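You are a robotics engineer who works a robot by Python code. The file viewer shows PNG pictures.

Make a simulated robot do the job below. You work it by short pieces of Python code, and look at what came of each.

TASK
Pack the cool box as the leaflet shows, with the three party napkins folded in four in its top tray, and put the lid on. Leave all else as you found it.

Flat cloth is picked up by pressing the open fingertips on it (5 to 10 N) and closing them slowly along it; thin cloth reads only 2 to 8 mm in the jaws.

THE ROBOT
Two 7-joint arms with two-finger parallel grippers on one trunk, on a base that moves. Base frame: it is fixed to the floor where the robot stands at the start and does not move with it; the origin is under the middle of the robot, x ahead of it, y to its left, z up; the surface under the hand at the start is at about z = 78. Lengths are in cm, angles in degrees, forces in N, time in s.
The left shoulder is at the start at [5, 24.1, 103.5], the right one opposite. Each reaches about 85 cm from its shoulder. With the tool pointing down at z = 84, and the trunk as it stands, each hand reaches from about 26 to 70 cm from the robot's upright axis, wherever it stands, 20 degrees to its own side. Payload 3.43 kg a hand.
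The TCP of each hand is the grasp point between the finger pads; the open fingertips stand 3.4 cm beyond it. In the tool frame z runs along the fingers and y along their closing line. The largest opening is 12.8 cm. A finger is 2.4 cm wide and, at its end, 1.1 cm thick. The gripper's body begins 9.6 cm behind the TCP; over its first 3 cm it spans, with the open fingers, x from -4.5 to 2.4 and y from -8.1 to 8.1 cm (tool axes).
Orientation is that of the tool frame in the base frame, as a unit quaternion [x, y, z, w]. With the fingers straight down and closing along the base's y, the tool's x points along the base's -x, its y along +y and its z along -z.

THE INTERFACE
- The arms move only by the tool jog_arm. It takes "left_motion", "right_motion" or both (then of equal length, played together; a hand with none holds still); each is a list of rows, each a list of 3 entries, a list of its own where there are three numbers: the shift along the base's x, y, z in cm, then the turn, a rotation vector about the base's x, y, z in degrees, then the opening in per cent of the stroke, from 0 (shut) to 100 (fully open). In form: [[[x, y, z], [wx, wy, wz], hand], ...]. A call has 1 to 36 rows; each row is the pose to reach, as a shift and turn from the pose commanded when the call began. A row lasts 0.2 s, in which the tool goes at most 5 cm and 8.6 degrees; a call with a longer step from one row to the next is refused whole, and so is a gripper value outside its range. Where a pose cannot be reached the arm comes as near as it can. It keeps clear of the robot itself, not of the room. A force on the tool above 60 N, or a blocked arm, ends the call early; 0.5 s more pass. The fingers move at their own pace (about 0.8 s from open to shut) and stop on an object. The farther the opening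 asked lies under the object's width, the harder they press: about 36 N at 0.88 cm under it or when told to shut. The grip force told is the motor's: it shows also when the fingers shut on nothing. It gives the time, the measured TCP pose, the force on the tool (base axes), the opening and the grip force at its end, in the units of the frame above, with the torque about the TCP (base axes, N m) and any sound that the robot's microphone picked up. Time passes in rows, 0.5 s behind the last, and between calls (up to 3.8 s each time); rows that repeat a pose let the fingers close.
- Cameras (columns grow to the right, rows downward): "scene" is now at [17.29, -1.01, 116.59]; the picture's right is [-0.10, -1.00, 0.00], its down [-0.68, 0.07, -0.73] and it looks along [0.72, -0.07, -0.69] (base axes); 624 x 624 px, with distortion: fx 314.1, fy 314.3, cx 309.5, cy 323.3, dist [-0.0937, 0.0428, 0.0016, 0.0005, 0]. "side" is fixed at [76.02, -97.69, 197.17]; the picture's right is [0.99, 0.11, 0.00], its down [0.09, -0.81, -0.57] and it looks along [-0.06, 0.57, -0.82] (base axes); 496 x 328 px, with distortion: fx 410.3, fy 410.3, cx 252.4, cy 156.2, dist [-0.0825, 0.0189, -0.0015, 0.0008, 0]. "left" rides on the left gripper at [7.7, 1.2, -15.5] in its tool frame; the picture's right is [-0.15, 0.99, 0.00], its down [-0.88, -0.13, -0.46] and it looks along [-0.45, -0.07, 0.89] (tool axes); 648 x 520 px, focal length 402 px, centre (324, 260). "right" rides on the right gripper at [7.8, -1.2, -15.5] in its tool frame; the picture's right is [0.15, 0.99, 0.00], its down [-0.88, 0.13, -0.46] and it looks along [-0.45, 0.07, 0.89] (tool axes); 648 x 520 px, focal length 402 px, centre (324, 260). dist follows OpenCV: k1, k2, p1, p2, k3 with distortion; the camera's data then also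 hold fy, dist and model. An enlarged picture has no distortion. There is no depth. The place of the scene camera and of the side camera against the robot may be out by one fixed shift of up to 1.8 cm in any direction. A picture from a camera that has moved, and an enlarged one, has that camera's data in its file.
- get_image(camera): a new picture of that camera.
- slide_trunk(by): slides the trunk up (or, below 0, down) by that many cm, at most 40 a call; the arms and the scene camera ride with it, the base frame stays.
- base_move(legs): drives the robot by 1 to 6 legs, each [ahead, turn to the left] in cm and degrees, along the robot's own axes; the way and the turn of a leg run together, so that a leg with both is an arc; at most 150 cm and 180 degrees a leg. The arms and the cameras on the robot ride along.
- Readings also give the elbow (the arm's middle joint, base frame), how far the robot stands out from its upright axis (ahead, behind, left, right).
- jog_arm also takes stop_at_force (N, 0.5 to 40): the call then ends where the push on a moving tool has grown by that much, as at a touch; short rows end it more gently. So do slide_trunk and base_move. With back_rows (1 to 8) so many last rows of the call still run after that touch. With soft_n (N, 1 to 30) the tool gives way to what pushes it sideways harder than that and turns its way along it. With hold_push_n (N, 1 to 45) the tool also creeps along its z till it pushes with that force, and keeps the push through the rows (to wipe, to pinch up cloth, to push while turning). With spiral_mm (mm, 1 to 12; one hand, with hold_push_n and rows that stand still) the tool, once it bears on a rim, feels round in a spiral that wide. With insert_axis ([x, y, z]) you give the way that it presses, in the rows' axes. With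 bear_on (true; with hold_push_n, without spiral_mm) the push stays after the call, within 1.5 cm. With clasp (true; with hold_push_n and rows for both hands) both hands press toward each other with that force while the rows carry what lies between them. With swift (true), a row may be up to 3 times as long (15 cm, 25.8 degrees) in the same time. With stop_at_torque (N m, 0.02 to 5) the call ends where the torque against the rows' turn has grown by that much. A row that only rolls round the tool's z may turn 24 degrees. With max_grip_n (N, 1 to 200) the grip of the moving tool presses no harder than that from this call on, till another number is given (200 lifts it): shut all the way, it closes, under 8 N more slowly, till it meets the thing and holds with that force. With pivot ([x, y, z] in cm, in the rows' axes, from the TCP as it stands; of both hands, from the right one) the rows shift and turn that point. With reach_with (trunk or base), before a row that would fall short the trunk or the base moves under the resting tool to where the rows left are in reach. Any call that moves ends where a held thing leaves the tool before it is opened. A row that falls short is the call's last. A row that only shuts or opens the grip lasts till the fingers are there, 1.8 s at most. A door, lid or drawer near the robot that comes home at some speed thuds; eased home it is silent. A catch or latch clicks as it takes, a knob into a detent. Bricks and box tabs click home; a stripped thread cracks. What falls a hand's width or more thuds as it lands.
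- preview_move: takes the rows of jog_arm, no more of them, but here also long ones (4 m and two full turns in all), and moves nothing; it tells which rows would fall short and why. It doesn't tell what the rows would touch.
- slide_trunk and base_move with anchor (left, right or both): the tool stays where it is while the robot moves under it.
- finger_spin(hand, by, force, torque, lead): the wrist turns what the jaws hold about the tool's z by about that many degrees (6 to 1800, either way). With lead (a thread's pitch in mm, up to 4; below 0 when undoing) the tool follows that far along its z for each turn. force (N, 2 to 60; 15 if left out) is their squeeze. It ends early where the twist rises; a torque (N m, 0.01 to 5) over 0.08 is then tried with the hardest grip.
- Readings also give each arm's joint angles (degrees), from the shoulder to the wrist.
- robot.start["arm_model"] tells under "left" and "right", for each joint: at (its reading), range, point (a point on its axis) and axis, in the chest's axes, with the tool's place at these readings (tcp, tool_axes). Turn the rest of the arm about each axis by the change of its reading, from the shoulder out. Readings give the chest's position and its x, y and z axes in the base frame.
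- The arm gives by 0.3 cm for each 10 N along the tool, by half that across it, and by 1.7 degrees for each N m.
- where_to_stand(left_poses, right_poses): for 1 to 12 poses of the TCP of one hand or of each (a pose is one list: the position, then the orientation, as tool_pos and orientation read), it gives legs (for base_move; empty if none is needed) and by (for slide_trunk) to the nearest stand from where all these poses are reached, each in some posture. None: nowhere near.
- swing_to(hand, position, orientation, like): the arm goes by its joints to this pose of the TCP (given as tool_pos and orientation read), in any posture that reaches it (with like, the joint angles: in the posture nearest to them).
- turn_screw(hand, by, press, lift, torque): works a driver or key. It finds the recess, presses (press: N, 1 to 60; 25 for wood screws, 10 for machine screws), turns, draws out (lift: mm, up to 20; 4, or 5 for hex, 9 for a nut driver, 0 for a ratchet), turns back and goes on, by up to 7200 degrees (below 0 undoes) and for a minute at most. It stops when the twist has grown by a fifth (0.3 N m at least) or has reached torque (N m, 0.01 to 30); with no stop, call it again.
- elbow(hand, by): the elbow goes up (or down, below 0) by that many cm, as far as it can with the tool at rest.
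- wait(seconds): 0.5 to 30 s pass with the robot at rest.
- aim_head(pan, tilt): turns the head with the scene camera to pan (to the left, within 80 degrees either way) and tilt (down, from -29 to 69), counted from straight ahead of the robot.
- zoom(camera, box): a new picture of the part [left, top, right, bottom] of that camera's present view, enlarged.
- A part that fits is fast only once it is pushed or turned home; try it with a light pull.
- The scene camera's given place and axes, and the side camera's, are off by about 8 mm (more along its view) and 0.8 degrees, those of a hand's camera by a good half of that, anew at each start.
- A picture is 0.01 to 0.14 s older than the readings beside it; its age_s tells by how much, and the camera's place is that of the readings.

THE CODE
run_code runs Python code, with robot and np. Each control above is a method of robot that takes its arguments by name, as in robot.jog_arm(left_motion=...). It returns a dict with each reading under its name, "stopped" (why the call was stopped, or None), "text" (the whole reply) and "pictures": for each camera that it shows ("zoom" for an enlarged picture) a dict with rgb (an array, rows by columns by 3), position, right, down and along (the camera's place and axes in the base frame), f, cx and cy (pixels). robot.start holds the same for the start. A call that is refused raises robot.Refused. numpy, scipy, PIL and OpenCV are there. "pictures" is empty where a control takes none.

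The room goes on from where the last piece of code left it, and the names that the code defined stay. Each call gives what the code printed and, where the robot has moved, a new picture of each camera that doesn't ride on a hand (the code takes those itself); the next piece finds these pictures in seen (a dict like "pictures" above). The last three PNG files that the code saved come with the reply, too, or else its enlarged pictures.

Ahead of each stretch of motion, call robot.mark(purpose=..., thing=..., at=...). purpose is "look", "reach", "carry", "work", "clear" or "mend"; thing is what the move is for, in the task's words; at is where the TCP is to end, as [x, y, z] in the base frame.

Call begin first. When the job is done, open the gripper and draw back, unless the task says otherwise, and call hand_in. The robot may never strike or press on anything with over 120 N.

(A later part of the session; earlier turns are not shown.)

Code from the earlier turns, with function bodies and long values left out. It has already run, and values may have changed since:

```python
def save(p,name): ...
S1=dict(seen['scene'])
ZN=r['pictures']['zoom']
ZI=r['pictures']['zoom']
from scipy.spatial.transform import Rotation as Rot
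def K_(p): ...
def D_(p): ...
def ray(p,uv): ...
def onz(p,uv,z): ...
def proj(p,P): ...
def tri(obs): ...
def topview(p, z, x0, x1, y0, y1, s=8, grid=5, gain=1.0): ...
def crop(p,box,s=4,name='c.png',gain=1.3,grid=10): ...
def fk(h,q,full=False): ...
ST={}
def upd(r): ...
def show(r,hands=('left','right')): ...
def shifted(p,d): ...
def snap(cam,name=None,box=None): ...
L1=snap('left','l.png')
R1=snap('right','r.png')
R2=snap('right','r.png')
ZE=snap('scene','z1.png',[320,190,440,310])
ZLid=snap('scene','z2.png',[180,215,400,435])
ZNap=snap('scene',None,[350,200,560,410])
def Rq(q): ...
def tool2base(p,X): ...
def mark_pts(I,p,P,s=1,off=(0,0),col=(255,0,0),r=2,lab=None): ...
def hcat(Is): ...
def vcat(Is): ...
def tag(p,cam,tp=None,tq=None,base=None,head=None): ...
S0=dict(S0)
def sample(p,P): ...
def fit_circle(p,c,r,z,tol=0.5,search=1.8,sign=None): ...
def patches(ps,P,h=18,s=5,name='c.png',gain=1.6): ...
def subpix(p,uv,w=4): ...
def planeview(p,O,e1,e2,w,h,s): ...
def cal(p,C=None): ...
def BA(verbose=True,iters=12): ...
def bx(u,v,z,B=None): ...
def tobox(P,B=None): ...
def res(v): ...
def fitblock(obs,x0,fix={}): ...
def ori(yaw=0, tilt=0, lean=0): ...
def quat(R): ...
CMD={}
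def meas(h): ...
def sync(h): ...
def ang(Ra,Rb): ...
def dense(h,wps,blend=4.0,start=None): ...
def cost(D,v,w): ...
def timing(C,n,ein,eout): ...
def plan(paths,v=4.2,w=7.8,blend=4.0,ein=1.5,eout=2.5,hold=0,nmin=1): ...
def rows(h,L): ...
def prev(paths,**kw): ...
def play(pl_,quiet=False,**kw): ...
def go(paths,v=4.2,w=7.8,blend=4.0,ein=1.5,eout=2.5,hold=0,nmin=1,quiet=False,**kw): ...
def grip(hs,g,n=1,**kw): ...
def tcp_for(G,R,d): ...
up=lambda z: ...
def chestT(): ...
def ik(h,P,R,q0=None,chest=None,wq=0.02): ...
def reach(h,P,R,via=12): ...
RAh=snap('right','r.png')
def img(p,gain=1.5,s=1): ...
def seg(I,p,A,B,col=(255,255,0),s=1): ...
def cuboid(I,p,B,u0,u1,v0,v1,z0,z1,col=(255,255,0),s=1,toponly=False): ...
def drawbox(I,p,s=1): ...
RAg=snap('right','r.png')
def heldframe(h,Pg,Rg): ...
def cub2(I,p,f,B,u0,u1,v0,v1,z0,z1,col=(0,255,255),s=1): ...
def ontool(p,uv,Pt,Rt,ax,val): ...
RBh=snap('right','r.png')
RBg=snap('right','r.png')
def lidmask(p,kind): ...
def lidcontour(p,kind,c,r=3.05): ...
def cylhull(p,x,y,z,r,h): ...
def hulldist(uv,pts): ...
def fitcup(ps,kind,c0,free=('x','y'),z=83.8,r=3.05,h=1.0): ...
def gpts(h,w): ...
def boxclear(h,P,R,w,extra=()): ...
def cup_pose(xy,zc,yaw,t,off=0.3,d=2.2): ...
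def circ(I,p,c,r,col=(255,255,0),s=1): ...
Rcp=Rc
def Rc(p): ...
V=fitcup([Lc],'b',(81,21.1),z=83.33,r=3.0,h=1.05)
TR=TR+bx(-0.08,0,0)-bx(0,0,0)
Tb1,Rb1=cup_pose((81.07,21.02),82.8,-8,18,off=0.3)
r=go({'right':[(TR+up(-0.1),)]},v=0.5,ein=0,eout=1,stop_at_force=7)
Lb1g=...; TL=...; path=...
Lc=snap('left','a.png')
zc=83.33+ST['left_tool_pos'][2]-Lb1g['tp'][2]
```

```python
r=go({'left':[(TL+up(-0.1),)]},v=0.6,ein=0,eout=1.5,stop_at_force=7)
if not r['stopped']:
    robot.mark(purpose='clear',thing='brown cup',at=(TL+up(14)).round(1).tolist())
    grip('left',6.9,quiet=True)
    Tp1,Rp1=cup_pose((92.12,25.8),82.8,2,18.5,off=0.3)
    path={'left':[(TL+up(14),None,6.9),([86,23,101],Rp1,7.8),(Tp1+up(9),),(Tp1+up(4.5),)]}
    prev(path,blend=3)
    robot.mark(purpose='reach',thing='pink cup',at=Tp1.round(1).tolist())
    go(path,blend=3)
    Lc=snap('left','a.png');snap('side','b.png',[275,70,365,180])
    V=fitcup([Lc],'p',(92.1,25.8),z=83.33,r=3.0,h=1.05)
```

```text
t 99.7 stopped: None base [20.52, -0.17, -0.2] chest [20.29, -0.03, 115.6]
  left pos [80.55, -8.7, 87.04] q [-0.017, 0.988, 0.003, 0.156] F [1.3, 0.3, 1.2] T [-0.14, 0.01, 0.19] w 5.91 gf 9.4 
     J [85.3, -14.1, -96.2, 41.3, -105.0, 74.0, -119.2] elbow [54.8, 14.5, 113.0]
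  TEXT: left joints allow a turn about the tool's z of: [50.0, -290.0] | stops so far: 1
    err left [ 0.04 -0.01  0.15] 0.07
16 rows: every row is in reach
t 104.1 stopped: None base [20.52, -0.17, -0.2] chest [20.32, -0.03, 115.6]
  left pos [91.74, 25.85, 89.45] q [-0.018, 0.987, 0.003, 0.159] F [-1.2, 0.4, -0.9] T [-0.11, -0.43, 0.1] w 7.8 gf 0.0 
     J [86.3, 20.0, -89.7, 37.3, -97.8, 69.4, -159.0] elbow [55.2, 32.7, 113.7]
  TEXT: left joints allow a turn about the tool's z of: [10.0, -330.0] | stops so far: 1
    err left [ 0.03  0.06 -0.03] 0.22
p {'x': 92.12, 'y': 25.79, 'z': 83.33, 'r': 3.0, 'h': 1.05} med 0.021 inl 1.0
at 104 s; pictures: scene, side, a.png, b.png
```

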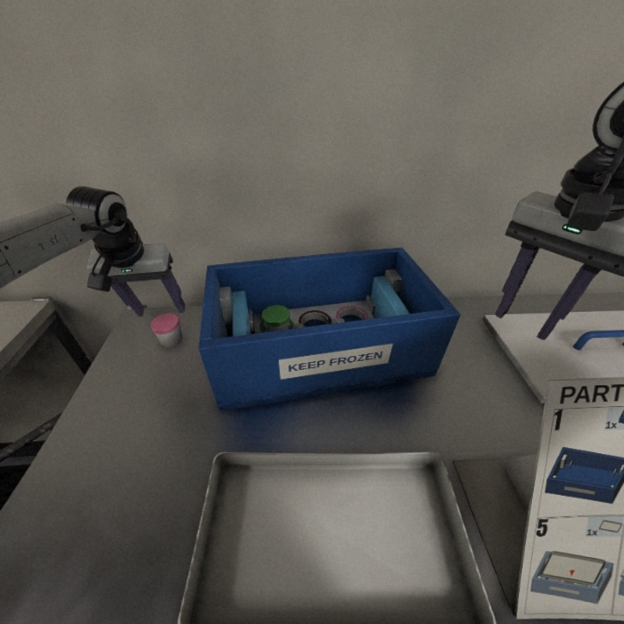

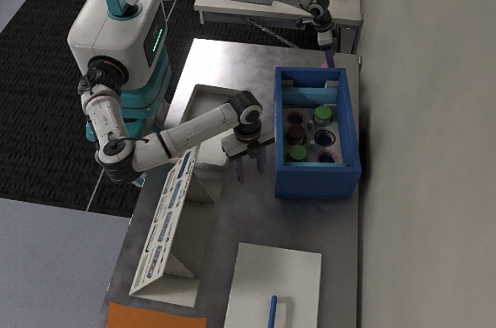

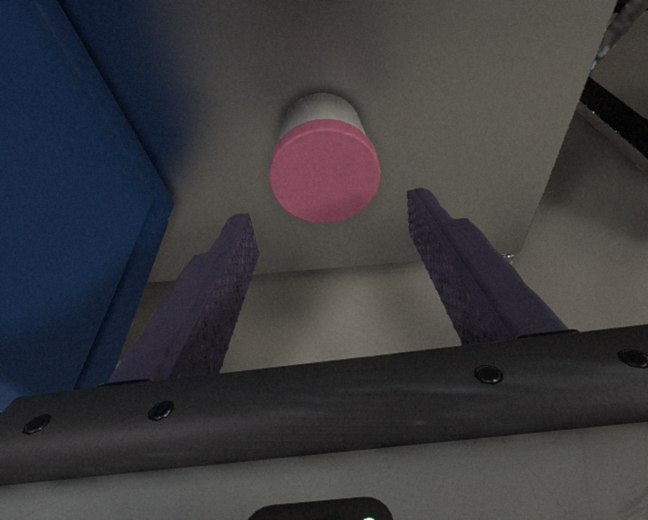

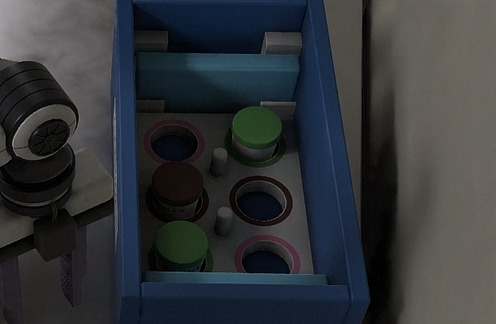

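```python
go({'left':[(Tp1,Rp1,7.5)]},v=2.2,quiet=True)
grip('left',0,max_grip_n=10)
if 5.7<ST['left_gripper_width']<6.1:
    TL,RLp=cup_pose(bx(-4.97,8.84,0),84.8,5.35,18.5,off=0.3)
    print(boxclear('left',TL,RLp,6.9))
    path={'left':[(Tp1+[-3,-0.5,19],),(TL+up(17),RLp),(TL+up(3.0),)]}
    robot.mark(purpose='carry',thing='pink cup',at=TL.round(1).tolist())
    go(path,blend=3,v=3.8,eout=3)
    r=go({'left':[(TL+up(-0.1),)]},v=0.6,ein=0,eout=1.5,stop_at_force=7)
    snap('side','b.png',[275,70,365,180])
```

```text
t 107.1 stopped: None base [20.52, -0.17, -0.2] chest [20.31, -0.03, 115.59]
  left pos [91.75, 25.79, 84.96] q [-0.017, 0.987, 0.003, 0.16] F [0.0, -1.1, 0.4] T [0.15, -0.14, 0.2] w 5.94 gf 6.4 
     J [82.1, 18.3, -90.1, 33.9, -98.2, 64.9, -160.2] elbow [55.2, 31.8, 111.4]
  TEXT: left joints allow a turn about the tool's z of: [10.0, -330.0] | stops so far: 1
    err left [ 0.04  0.   -0.02] 0.09
{'front': 0.87, 'packL': 0.51}
t 110.9 stopped: None base [20.52, -0.17, -0.2] chest [20.33, -0.03, 115.59]
  left pos [79.73, -0.01, 89.95] q [-0.046, 0.986, 0.007, 0.158] F [-0.6, -1.4, 1.1] T [0.19, -0.1, 0.17] w 5.94 gf 6.7 
     J [89.5, 5.0, -95.7, 66.6, -105.3, 77.7, -110.3] elbow [56.4, 24.7, 115.1]
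  TEXT: left joints allow a turn about the tool's z of: [60.0, -300.0] | stops so far: 1
    err left [ 0.06 -0.05 -0.03] 0.3
t 112.5 stopped: None base [20.52, -0.17, -0.2] chest [20.31, -0.03, 115.6]
  left pos [79.67, 0.0, 86.95] q [-0.046, 0.986, 0.007, 0.159] F [-0.5, -1.2, 0.0] T [0.2, -0.16, 0.19] w 5.94 gf 6.3 
     J [86.8, 4.6, -97.3, 65.8, -107.1, 75.0, -109.6] elbow [56.4, 24.5, 113.6]
  TEXT: left joints allow a turn about the tool's z of: [60.0, -300.0] | stops so far: 1
    err left [-0.   -0.04  0.07] 0.19
at 112 s; pictures: scene, side, b.png
```

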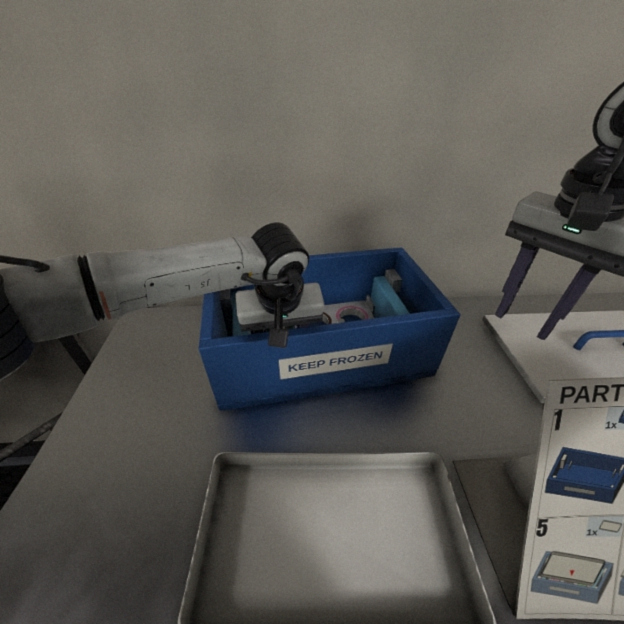

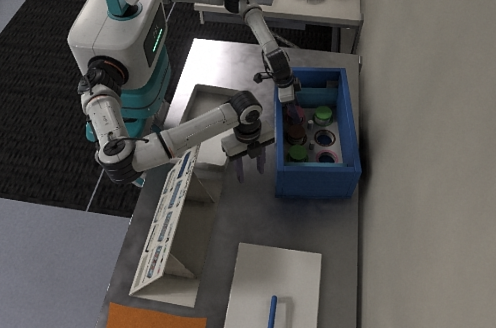

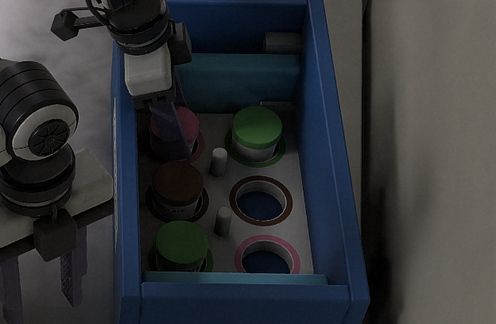

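```python
ZLs=snap('side',None,[210,228,360,328])
LID=fitblock([(ZLid,'U,V,zt',(195,241)),(ZLid,'U,-V,zt',(473,97)),(ZI,'-U,V,zt',(185.5,145)),(ZI,'U,V,zt',(352.5,169)),(RBh,'-U,V,zt',(401,90)),(RBg,'-U,V,zt',(436,150)),(RAh,'U,V,zt',(201,85)),(RAg,'U,V,zt',(156,173)),(ZE,'U,-V,zt',(135,308))],dict(cx=79,cy=-72,yaw=-2.7,U=12.5,V=22,zt=80.3))
print(tri([(cal(ZLid),(400,223)),(cal(ZI),(256,260))]),tri([(cal(ZLid),(474,177)),(cal(ZE),(138,456))]),onz(cal(ZLid),(400,222),LID['zt']),onz(cal(ZLid),(474,177),LID['zt']))
def rrect(I,p,B,U,V,z,r=1.2,col=(255,255,0),s=1):
    P=[]
    for k,(a,b) in enumerate([(1,1),(-1,1),(-1,-1),(1,-1)]):
        for t in np.radians(np.linspace(0,90,6)+90*k): P.append(bx(a*(U-r)+r*np.cos(t),b*(V-r)+r*np.sin(t),z,B))
    for a,b in zip(P,P[1:]+P[:1]): seg(I,p,a,b,col,s)
TRAY=dict(cx=49.15,cy=-5.15,yaw=-5.6,U=10.1,V=17.4,zt=82.2)
Is=[]
for p in (L1,R2):
    p=cal(p);I=img(p,1.4,2);rrect(I,p,TRAY,10.1,17.4,82.2,s=2);Is.append(I)
hcat([Is[0].crop((0,50,600,480)),Is[1].crop((480,0,1240,450))]).save('a.png')
p=cal(ZLs);I=img(p,1.4,2);cuboid(I,p,LID,-LID['U'],LID['U'],-LID['V'],LID['V'],LID['zt']-1.5,LID['zt'],s=2);I.save('b.png')
p=cal(ZLid);I=img(p,1.6,2);cuboid(I,p,LID,-LID['U'],LID['U'],-LID['V'],LID['V'],LID['zt']-1.5,LID['zt'],s=2);I.crop((300,100,1248,750)).save('c.png')
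```

```text
{'cx': 77.31, 'cy': -70.99, 'yaw': -3.01, 'U': 12.57, 'V': 21.76, 'zt': 80.3} [-1.6  0.3 -1.2  0.  -1.  -0.8  0.2  1.5 -1.  -0.8  1.   4.9 -0.2 -0.2  0.2 -0.1  0.6  0.2]
(array([ 77.63, -64.66,  80.88]), [0.34, 0.34]) (array([ 33.39,  -8.02, 128.67]), [0.0, 0.0]) [ 77.94 -65.6   80.3 ] [ 77.35 -77.61  80.3 ]
at 112 s; pictures: a.png, b.png, c.png
```

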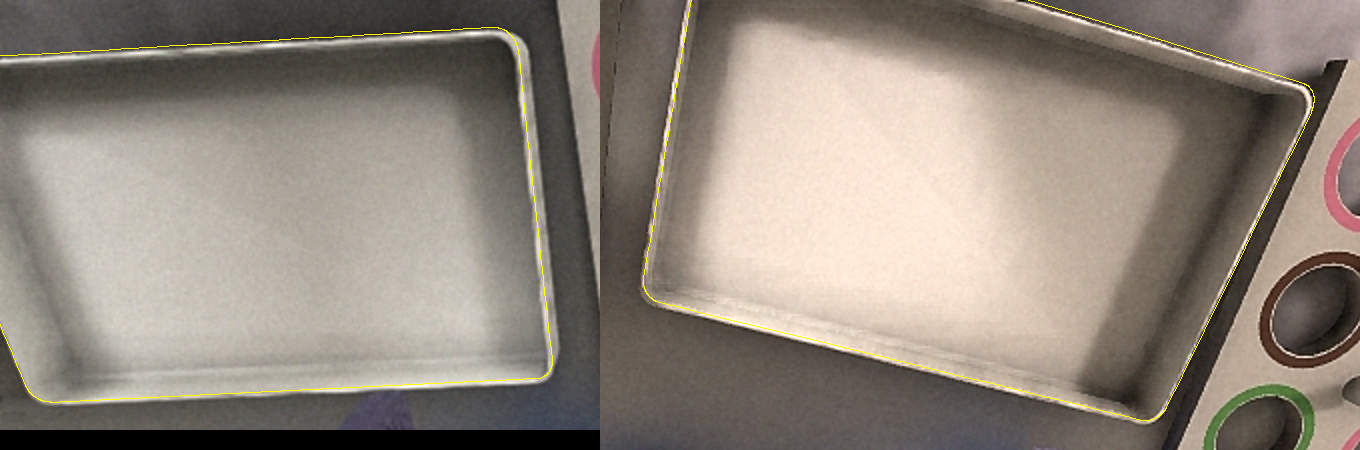

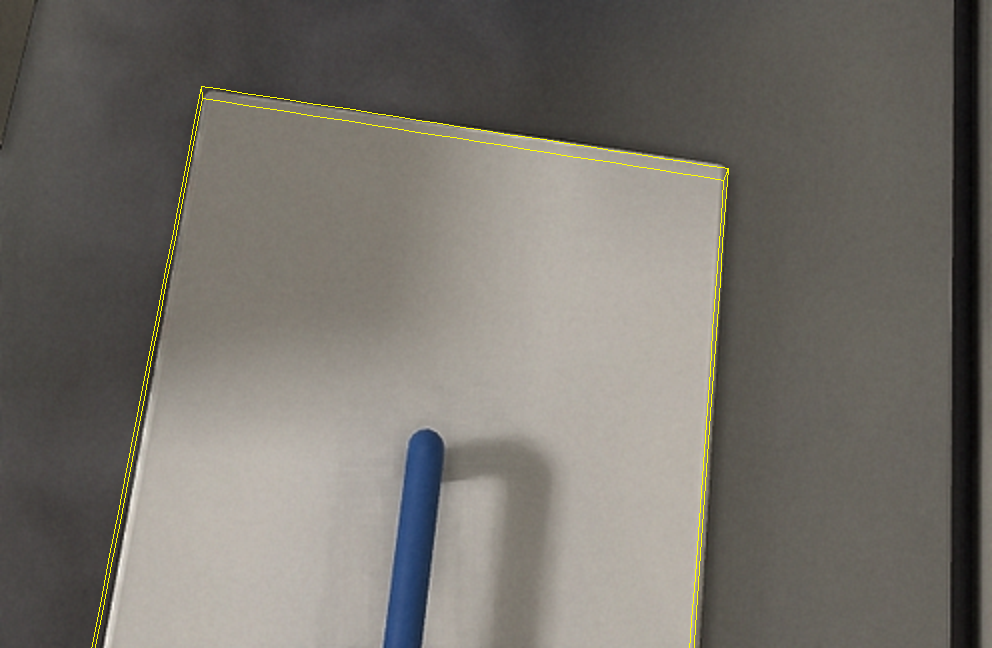

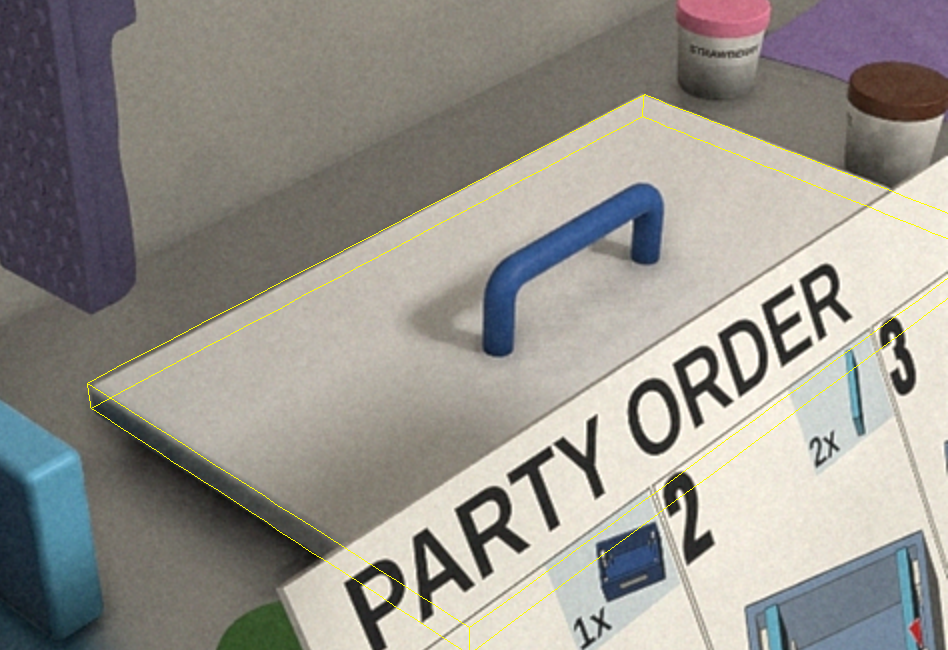

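```python
TRAY=dict(cx=49.25,cy=-5.15,yaw=-5.6,U=10.1,V=17.4,zt=82.2)
Rt=ori(TRAY['yaw']-90,0);Tt=bx(10.0,0,82.05,TRAY)
P0=CMD['left'][0]
path={'left':[(P0+up(14),None,6.9),([68,16,108],ori(35,10),6),([56,27,113],ori(80,0),6)],'right':[([62,-14,97],Rt,3.0),(Tt+up(8),),(Tt+up(5),)]}
print(ik('right',Tt,Rt));prev(path,blend=3)
robot.mark(purpose='clear',thing='pink cup',at=(P0+up(14)).round(1).tolist())
grip('left',6.9,quiet=True)
robot.mark(purpose='reach',thing='top tray',at=Tt.round(1).tolist())
go(path,blend=3)
Rth=snap('right');p=cal(Rth);I=img(p,1.4,2);rrect(I,p,TRAY,10.1,17.4,82.2,s=2);I.save('a.png')
snap('side','b.png',[275,70,365,180]);
```

```text
(array([  85.82,   23.58, -103.76,  106.47,  -98.24,   76.37,   -0.23]), 0.0, np.float64(0.0), array([ 54.28, -34.87, 113.  ]), 39.7)
16 rows: every row is in reach
t 116.8 stopped: None base [20.52, -0.17, -0.2] chest [20.31, -0.03, 115.63]
  left pos [55.98, 26.98, 113.01] q [-0.643, 0.765, -0.002, -0.001] F [2.0, -2.3, -1.7] T [0.49, 0.29, -0.05] w 6.03 gf 0.1 
     J [126.3, 59.8, -92.2, 112.5, -60.8, 108.9, -42.3] elbow [39.5, 49.8, 125.8]
  right pos [59.23, -6.11, 87.0] q [0.74, 0.672, 0.0, 0.0] F [-0.3, -1.0, -1.3] T [0.31, -0.17, 0.13] w 3.03 gf 0.0 
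     J [99.8, 22.2, -110.2, 108.7, -86.4, 71.6, -0.4] elbow [54.3, -34.3, 120.0]
  TEXT: left joints allow a turn about the tool's z of: [130.0, -230.0] | right joints allow a turn about the tool's z of: [170.0, -170.0] | stops so far: 1
    err left [-0.02 -0.02  0.01] 0.27
    err right [ 0.03  0.02 -0.05] 0.09
at 117 s; pictures: scene, side, a.png, b.png
```

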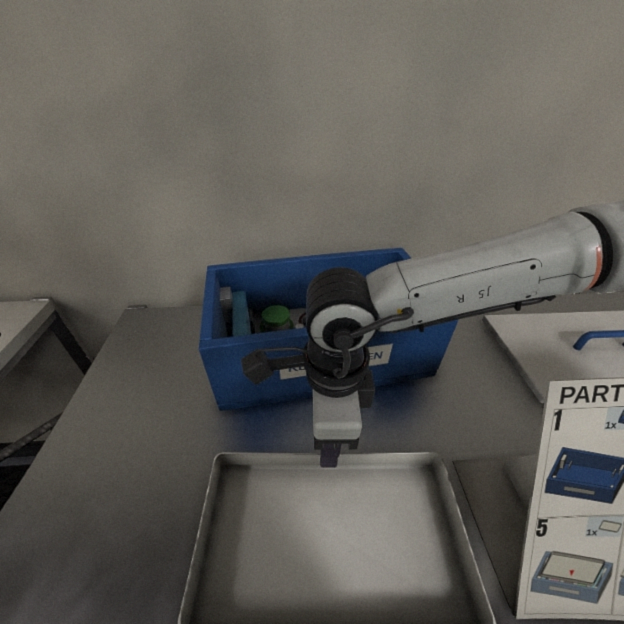

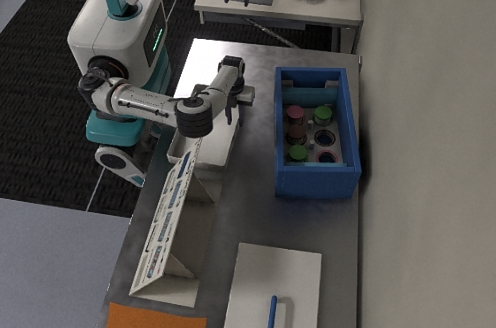

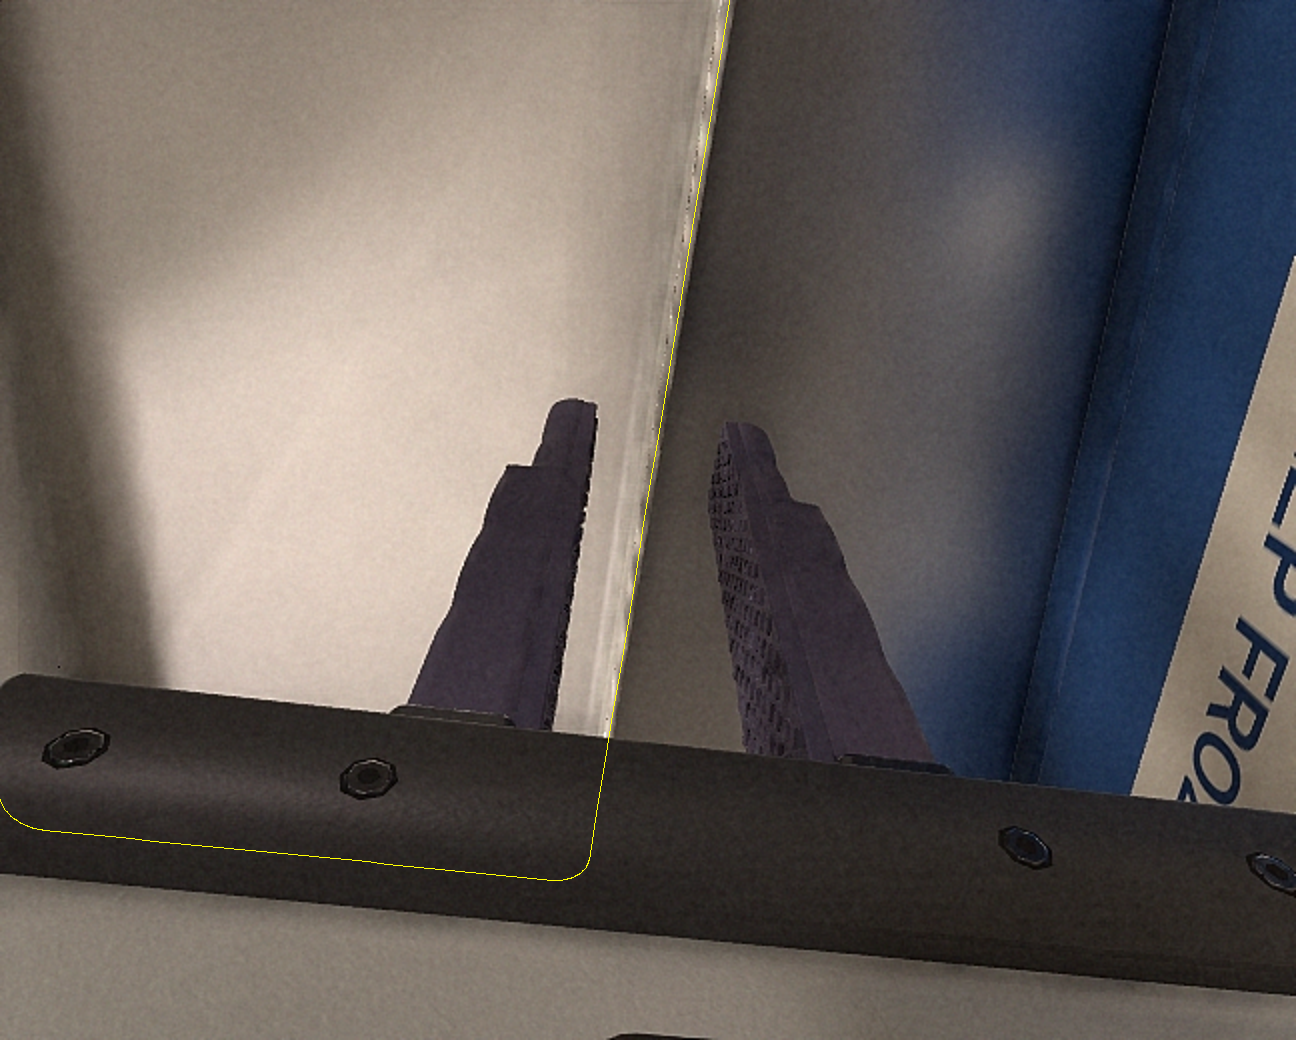

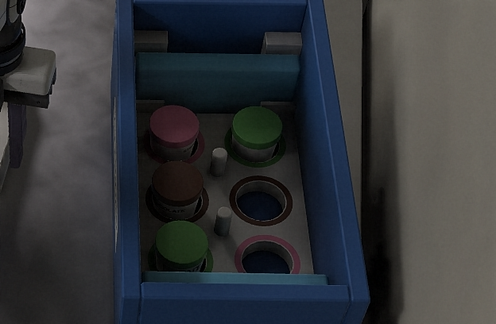

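```python
Tt=bx(10.03,0,82.35,TRAY)
go({'right':[(Tt,Rt,2.4)]},v=2.2,quiet=True)
grip('right',0,max_grip_n=30)
Rtg=snap('right','a.png')
def objpath(h,C0,yaw0,wps,n=6):
    # waypoints for a held thing's centre and yaw -> TCP waypoints
    P0,R0_,_=CMD[h];out=[];prev_=(np.array(C0,float),yaw0)
    for C,yw in wps:
        for t in np.arange(1,n+1)/n:
            c=prev_[0]+t*(np.array(C)-prev_[0]);y=prev_[1]+t*(yw-prev_[1]);Rz=Rot.from_euler('z',y-yaw0,degrees=True).as_matrix()
            out.append((c+Rz@(P0-C0),Rz@R0_))
        prev_=(np.array(C,float),yw)
    return out
LID.update(cx=77.45,cy=-71.2,zt=80.5)
Cpark=bx(-0.3,7.7+10.1,80.5,LID);print(Cpark)
C0=np.array([TRAY['cx'],TRAY['cy'],77.85])
path={'right':objpath('right',C0,TRAY['yaw'],[(C0+[1,1,19],TRAY['yaw']),([74,-12,97.2],25),([77,-40,97],75),(Cpark+up(14),87),(Cpark+up(2.5),87)])}
prev(path,blend=3)
pl_=plan(path,blend=3,v=4)
Pg,Rg=CMD['right'][:2]
for P,R,g in pl_['right']:
    cs=np.array([P+R@Rg.T@(bx(a*10.1,b*17.4,77.85,TRAY)-Pg) for a in(1,-1) for b in(1,-1)])
    E=np.concatenate([np.linspace(cs[i],cs[j],30) for i,j in((0,1),(1,3),(3,2),(2,0))])
    m=E[:,1]<-24
    print(P.round(1),'bottom',cs[0,2].round(1),'min x right of y=-24:',E[m,0].min().round(1) if m.any() else '-', 'max y',E[:,1].max().round(1),'min y',E[:,1].min().round(1))
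```

```text
t 119.1 stopped: None base [20.52, -0.17, -0.2] chest [20.31, -0.03, 115.52]
  right pos [59.2, -6.13, 82.35] q [0.741, 0.672, -0.001, 0.0] F [0.0, -0.7, 0.9] T [0.1, 0.0, -0.05] w 0.27 gf 35.3 
     J [96.3, 20.3, -115.0, 106.6, -90.6, 66.6, 0.5] elbow [54.8, -33.3, 117.9]
  TEXT: right joints allow a turn about the tool's z of: [170.0, -170.0] | stops so far: 1
    err right [-0.03 -0.    0.  ] 0.11
[ 78.09 -53.41  80.5 ]
24 rows: every row is in reach
[59.3 -6.  84.2] bottom 79.7 min x right of y=-24: - max y 13.2 min y -23.4
[59.5 -5.8 87.9] bottom 83.4 min x right of y=-24: - max y 13.4 min y -23.2
[59.7 -5.6 91.7] bottom 87.2 min x right of y=-24: - max y 13.6 min y -23.0
[59.9 -5.4 95.6] bottom 91.1 min x right of y=-24: - max y 13.8 min y -22.8
[60.3 -5.2 99.4] bottom 94.9 min x right of y=-24: - max y 14.0 min y -22.6
[ 63.2  -5.4 101.4] bottom 96.9 min x right of y=-24: - max y 12.6 min y -22.8
[ 67.   -5.8 101.4] bottom 96.9 min x right of y=-24: 47.8 max y 11.5 min y -24.3
[ 70.8  -6.3 101.5] bottom 97.0 min x right of y=-24: 53.1 max y 11.0 min y -26.3
[ 74.6  -6.7 101.6] bottom 97.1 min x right of y=-24: 58.1 max y 10.3 min y -28.2
[ 78.4  -7.1 101.6] bottom 97.1 min x right of y=-24: 62.9 max y 9.4 min y -30.0
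[ 82.   -8.  101.7] bottom 97.2 min x right of y=-24: 67.4 max y 7.8 min y -32.2
[ 82.9 -10.6 101.7] bottom 97.2 min x right of y=-24: 68.1 max y 4.2 min y -36.1
[ 82.6 -13.8 101.6] bottom 97.1 min x right of y=-24: 65.1 max y -0.3 min y -40.0
[ 82.1 -17.  101.6] bottom 97.1 min x right of y=-24: 60.9 max y -5.1 min y -43.6
[ 81.6 -20.4 101.6] bottom 97.1 min x right of y=-24: 55.7 max y -10.2 min y -46.8
[ 80.9 -23.8 101.6] bottom 97.1 min x right of y=-24: 56.1 max y -15.6 min y -49.8
[ 80.2 -27.5 101.5] bottom 97.0 min x right of y=-24: 56.8 max y -21.3 min y -52.5
[ 79.6 -31.3 101.2] bottom 96.7 min x right of y=-24: 57.7 max y -26.8 min y -55.1
[ 79.2 -35.  100.6] bottom 96.1 min x right of y=-24: 58.4 max y -31.7 min y -58.0
[ 79.  -38.8  99.9] bottom 95.4 min x right of y=-24: 59.2 max y -36.5 min y -60.9
[ 78.7 -42.3  98.7] bottom 94.2 min x right of y=-24: 59.9 max y -41.1 min y -63.6
[ 78.6 -43.4  95.1] bottom 90.6 min x right of y=-24: 60.2 max y -42.4 min y -64.4
[ 78.6 -43.4  91.3] bottom 86.8 min x right of y=-24: 60.2 max y -42.4 min y -64.4
[ 78.6 -43.4  88.6] bottom 84.1 min x right of y=-24: 60.2 max y -42.4 min y -64.4
[ 78.6 -43.4  87.5] bottom 83.0 min x right of y=-24: 60.2 max y -42.4 min y -64.4
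at 119 s; pictures: scene, side, a.png
```

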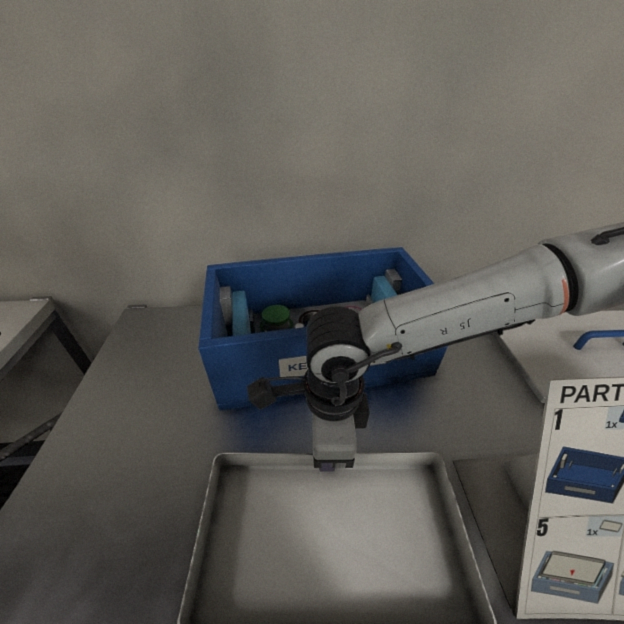

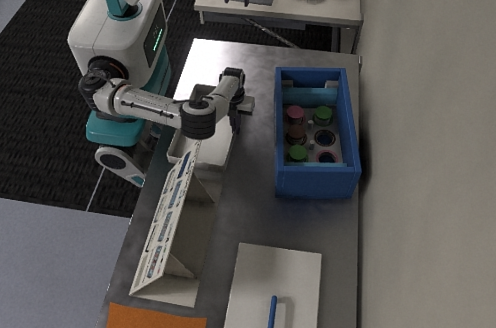

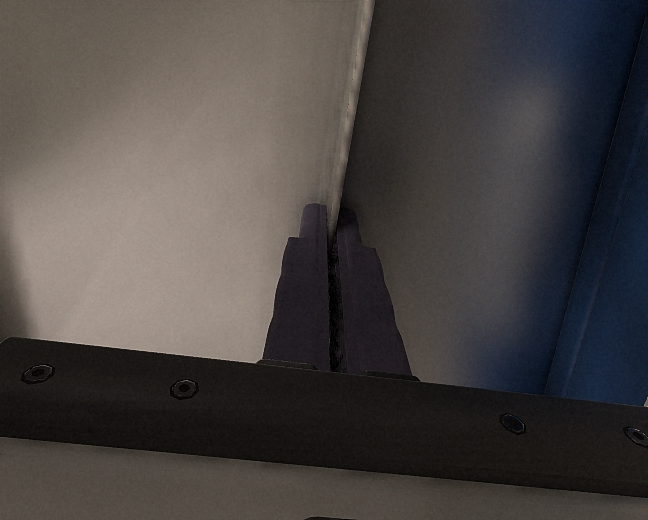

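```python
path={'right':objpath('right',C0,TRAY['yaw'],[(C0+[2,3,19.3],TRAY['yaw']),([70,-3,97.5],15),([77,-20,97.5],52),([78.5,-40,97.5],78),(Cpark+[0,1,14],87),(Cpark+[0,0.4,2.0],87)])}
pl_=plan(path,blend=3,v=4)
lf=np.linspace([53.9,-26.7],[51.4,-68.6],40)
dmin=[]
for P,R,g in pl_['right']:
    cs=np.array([P+R@Rg.T@(bx(a*10.1,b*17.4,77.85,TRAY)-Pg) for a in(1,-1) for b in(1,-1)])
    E=np.concatenate([np.linspace(cs[i],cs[j],30) for i,j in((0,1),(1,3),(3,2),(2,0))])
    dmin.append(np.linalg.norm(E[:,None,:2]-lf[None],axis=2).min().round(1))
print(np.array(dmin));prev(path,blend=3)
robot.mark(purpose='carry',thing='top tray',at=[78.6,-43.4,85])
play(pl_)
Rtp=snap('right','a.png');ZTs=snap('side',None,[205,195,365,300])
fT=heldframe('right',Rtg['tp'],Rq(Rtg['tq']))
p=cal(ZTs);I=img(p,1.4,2);cub2(I,p,fT,TRAY,-10.1,10.1,-17.4,17.4,77.85,82.2,(255,0,255),2);I.save('b.png')
```

```text
[ 3.9  4.5  5.2  5.8  6.5  7.   6.7  5.6  7.5 12.  14.3 14.7 13.6 11.   6.2  3.6  4.5  5.5  6.5  7.2  7.7  8.2  8.2  8.2  8.2  8.2]
25 rows: every row is in reach
t 124.9 stopped: None base [20.52, -0.17, -0.2] chest [20.33, -0.05, 115.6]
  right pos [78.58, -42.93, 86.92] q [0.03, 1.0, -0.002, -0.003] F [0.0, -1.3, -1.4] T [0.48, -0.02, 0.04] w 0.24 gf 36.1 
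     J [89.3, 43.4, -100.7, 50.4, -83.3, 81.6, -170.3] elbow [49.0, -44.1, 114.9]
  TEXT: right joints allow a turn about the tool's z of: [340.0, 0.0] | stops so far: 1
    err right [-0.03  0.06 -0.08] 0.6
at 125 s; pictures: scene, side, a.png, b.png
```

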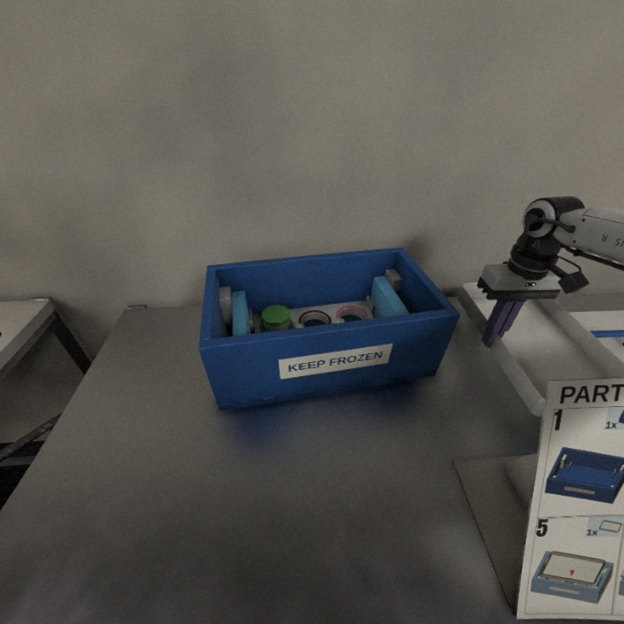

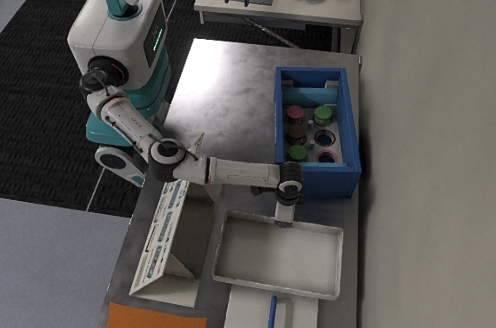

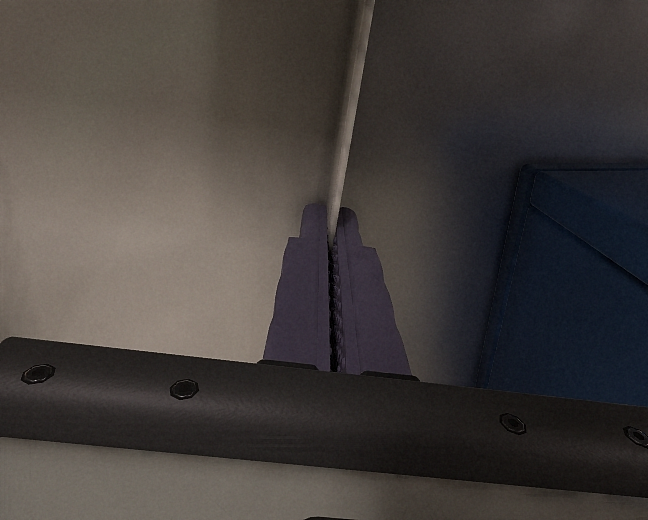

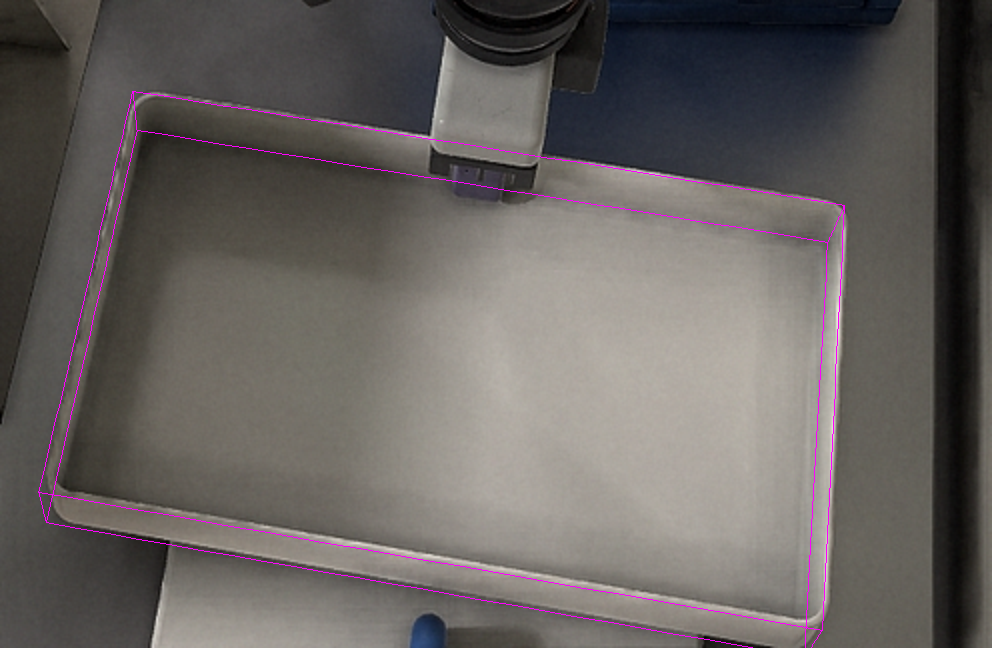

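```python
P0=CMD['right'][0]
r=go({'right':[(P0+[0,-0.5,-1.0],),(P0+[0,-0.5,-2.2],)]},v=0.5,blend=0.3,ein=0,eout=1,stop_at_force=6)
```

```text
t 126.4 stopped: None base [20.52, -0.17, -0.2] chest [20.3, -0.02, 115.6]
  right pos [78.6, -43.49, 84.93] q [0.025, 1.0, -0.001, 0.001] F [0.6, -0.3, 1.1] T [0.25, 0.17, 0.19] w 0.24 gf 36.2 
     J [87.0, 43.4, -100.5, 49.1, -83.5, 79.0, -172.0] elbow [49.0, -44.1, 114.0]
  TEXT: right joints allow a turn about the tool's z of: [340.0, 0.0] | stops so far: 1
    err right [-0.01  0.    0.13] 0.21
at 126 s; pictures: scene, side
```

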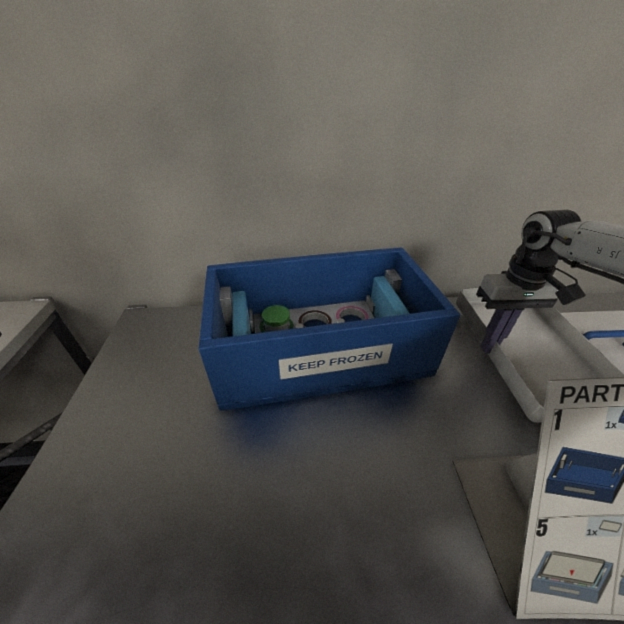

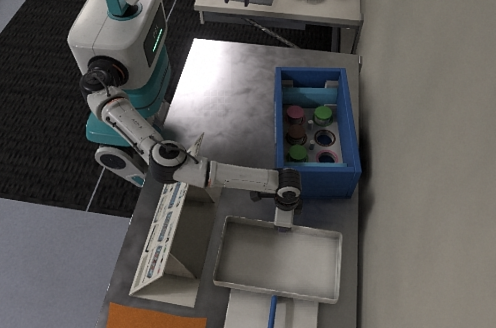

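```python
robot.mark(purpose='clear',thing='top tray',at=[56,-24,113])
grip('right',2.6,quiet=True)
P0=CMD['right'][0]
path={'right':[(P0+up(12),ori(-6,0),2.6),([70,-35,112],ori(-35,0),5),([56,-24,113],ori(-75,0),6)]}
prev(path);go(path)
print(ST['stands out'])
ZTs=snap('side',None,[205,195,365,300]);TP=dict(cx=78.1,cy=-53.5,yaw=87,U=10.1,V=17.4,zt=84.85)
p=cal(ZTs);I=img(p,1.4,2);rrect(I,p,TP,10.1,17.4,84.85,s=2,col=(255,0,255));I.save('b.png')
```

```text
14 rows: every row is in reach
t 130.5 stopped: None base [20.52, -0.17, -0.2] chest [20.31, -0.04, 115.59]
  right pos [55.97, -24.03, 112.95] q [0.609, 0.793, 0.001, -0.001] F [1.5, 0.0, 0.5] T [0.06, 0.23, 0.05] w 5.85 gf 0.0 
     J [129.5, 54.5, -96.3, 112.5, -58.4, 104.7, -44.2] elbow [40.4, -48.3, 127.9]
  TEXT: right joints allow a turn about the tool's z of: [230.0, -130.0] | stops so far: 1
    err right [-0.03 -0.03 -0.05] 0.17
[43.0, 28.0, 56.0, 55.0]
at 131 s; pictures: scene, side, b.png
```

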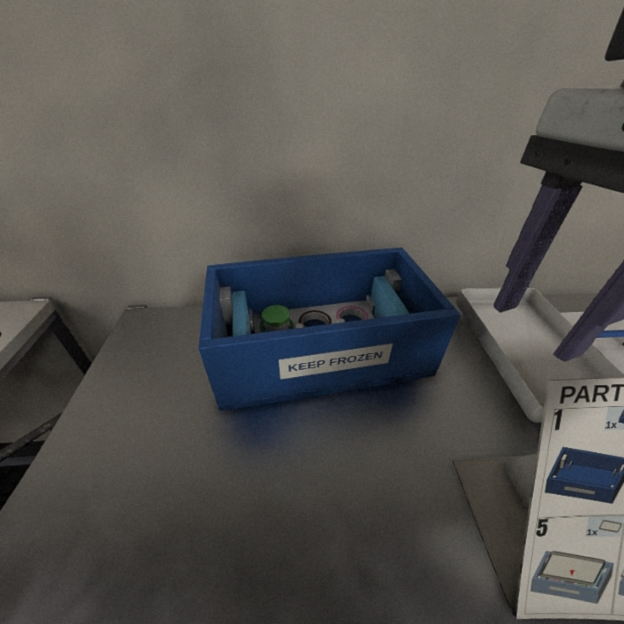

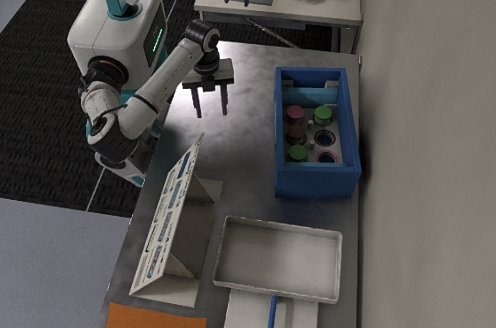

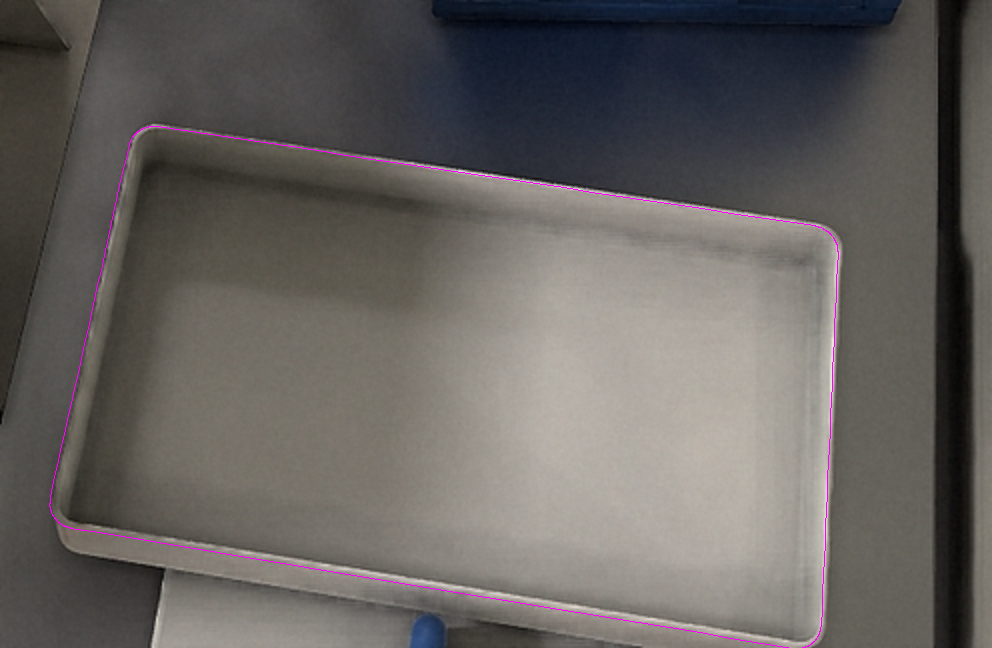

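```python
print('skirting',onz(cal(ZN),(320,517),0),onz(cal(ZN),(600,620),0))
topview(cal(ZNap),77.9,22,100,-137,-62,s=12,gain=1.6).save('a.png')
topview(cal(S1),0,-60,120,-260,-20,s=4,grid=20,gain=1.6).save('b.png')
```

```text
skirting [  53.19 -206.73    0.  ] [   7.9  -209.86    0.  ]
at 131 s; pictures: a.png, b.png
```

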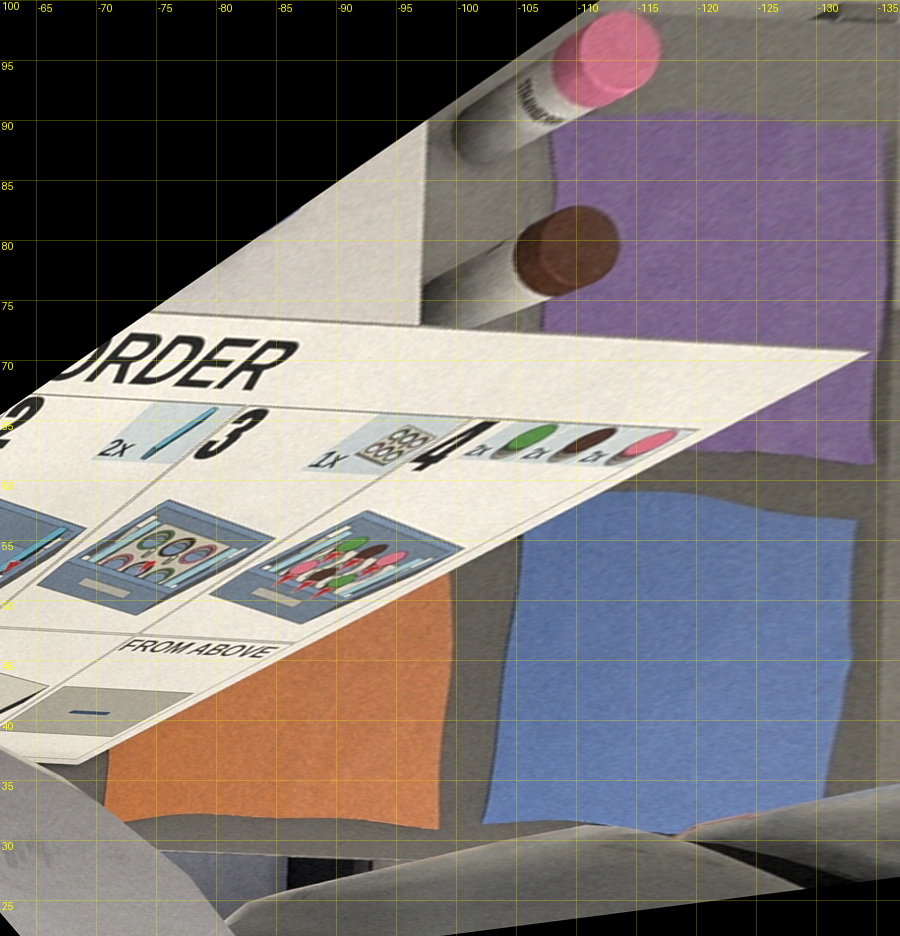

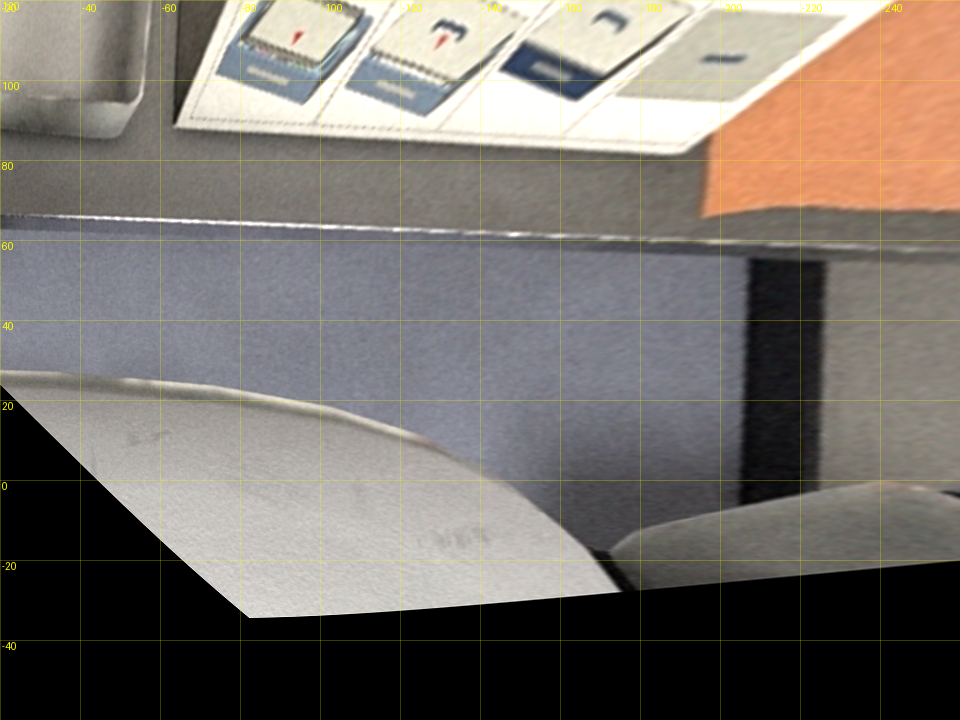

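```python
robot.mark(purpose='reach',thing='party napkins',at=[45,-85,113])
r=show(robot.base_move(legs=[[-20,0],[0,-92],[90,0],[12.6,90],[5,0]]))
sync('left');sync('right')
```

```text
t 145.2 stopped: None base [13.95, -101.28, -0.0] chest [14.18, -101.44, 115.58]
  left pos [49.69, -74.15, 113.0] q [-0.646, 0.763, -0.001, -0.001] F [-0.6, -0.3, 0.2] T [0.13, -0.14, -0.06] w 6.03 gf 0.1 
     J [127.2, 59.6, -93.4, 112.3, -60.6, 108.6, -42.7] elbow [32.9, -51.5, 126.0]
  right pos [50.05, -125.12, 112.96] q [0.605, 0.796, 0.001, 0.001] F [0.6, -0.2, -1.1] T [0.06, 0.0, 0.03] w 5.85 gf 0.1 
     J [129.3, 54.5, -96.1, 112.6, -58.5, 104.8, -44.1] elbow [34.8, -149.5, 127.9]
  TEXT: stops so far: 1
at 145 s; pictures: scene, side
```

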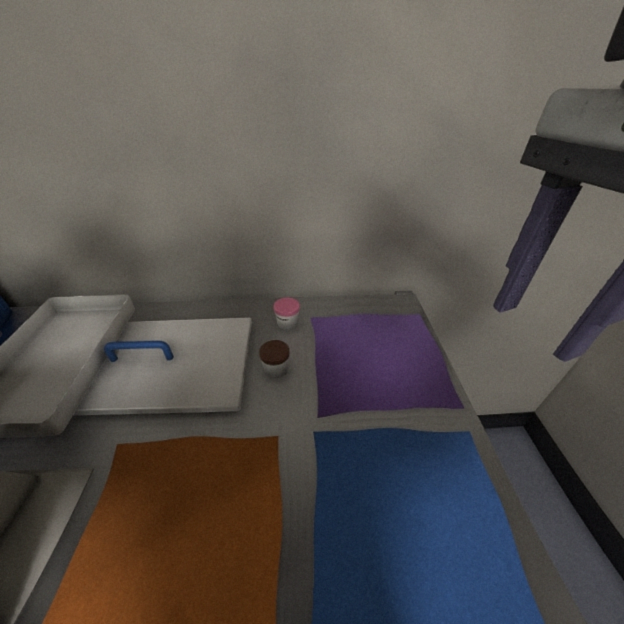

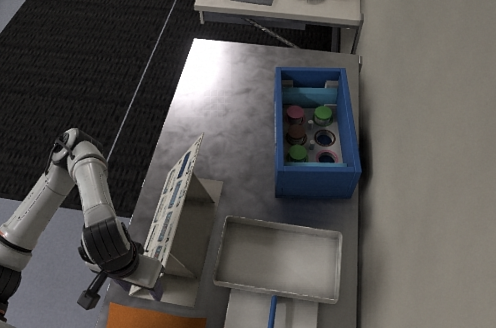

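```python
SB0=snap('scene');ZP=snap('scene',None,[240,270,480,430])
robot.mark(purpose='look',thing='party napkins',at=[49.7,-74.2,113])
upd(robot.aim_head(pan=0,tilt=62))
SB1=snap('scene');LB=snap('left');RBn=snap('right')
p=cal(SB1)
topview(p,77.9,22,102,-140,-40,s=11,gain=1.6).save('a.png')
I=img(p,1.5);cuboid(I,p,LID,-12.5,12.5,-22,22,79,80.5,toponly=True);rrect(I,p,TP,10.1,17.4,84.85,col=(255,0,255));I.save('b.png')
hcat([img(LB,1.4),img(RBn,1.4)]).save('c.png')
```

```text
at 146 s; pictures: scene, side, a.png, b.png, c.png
```

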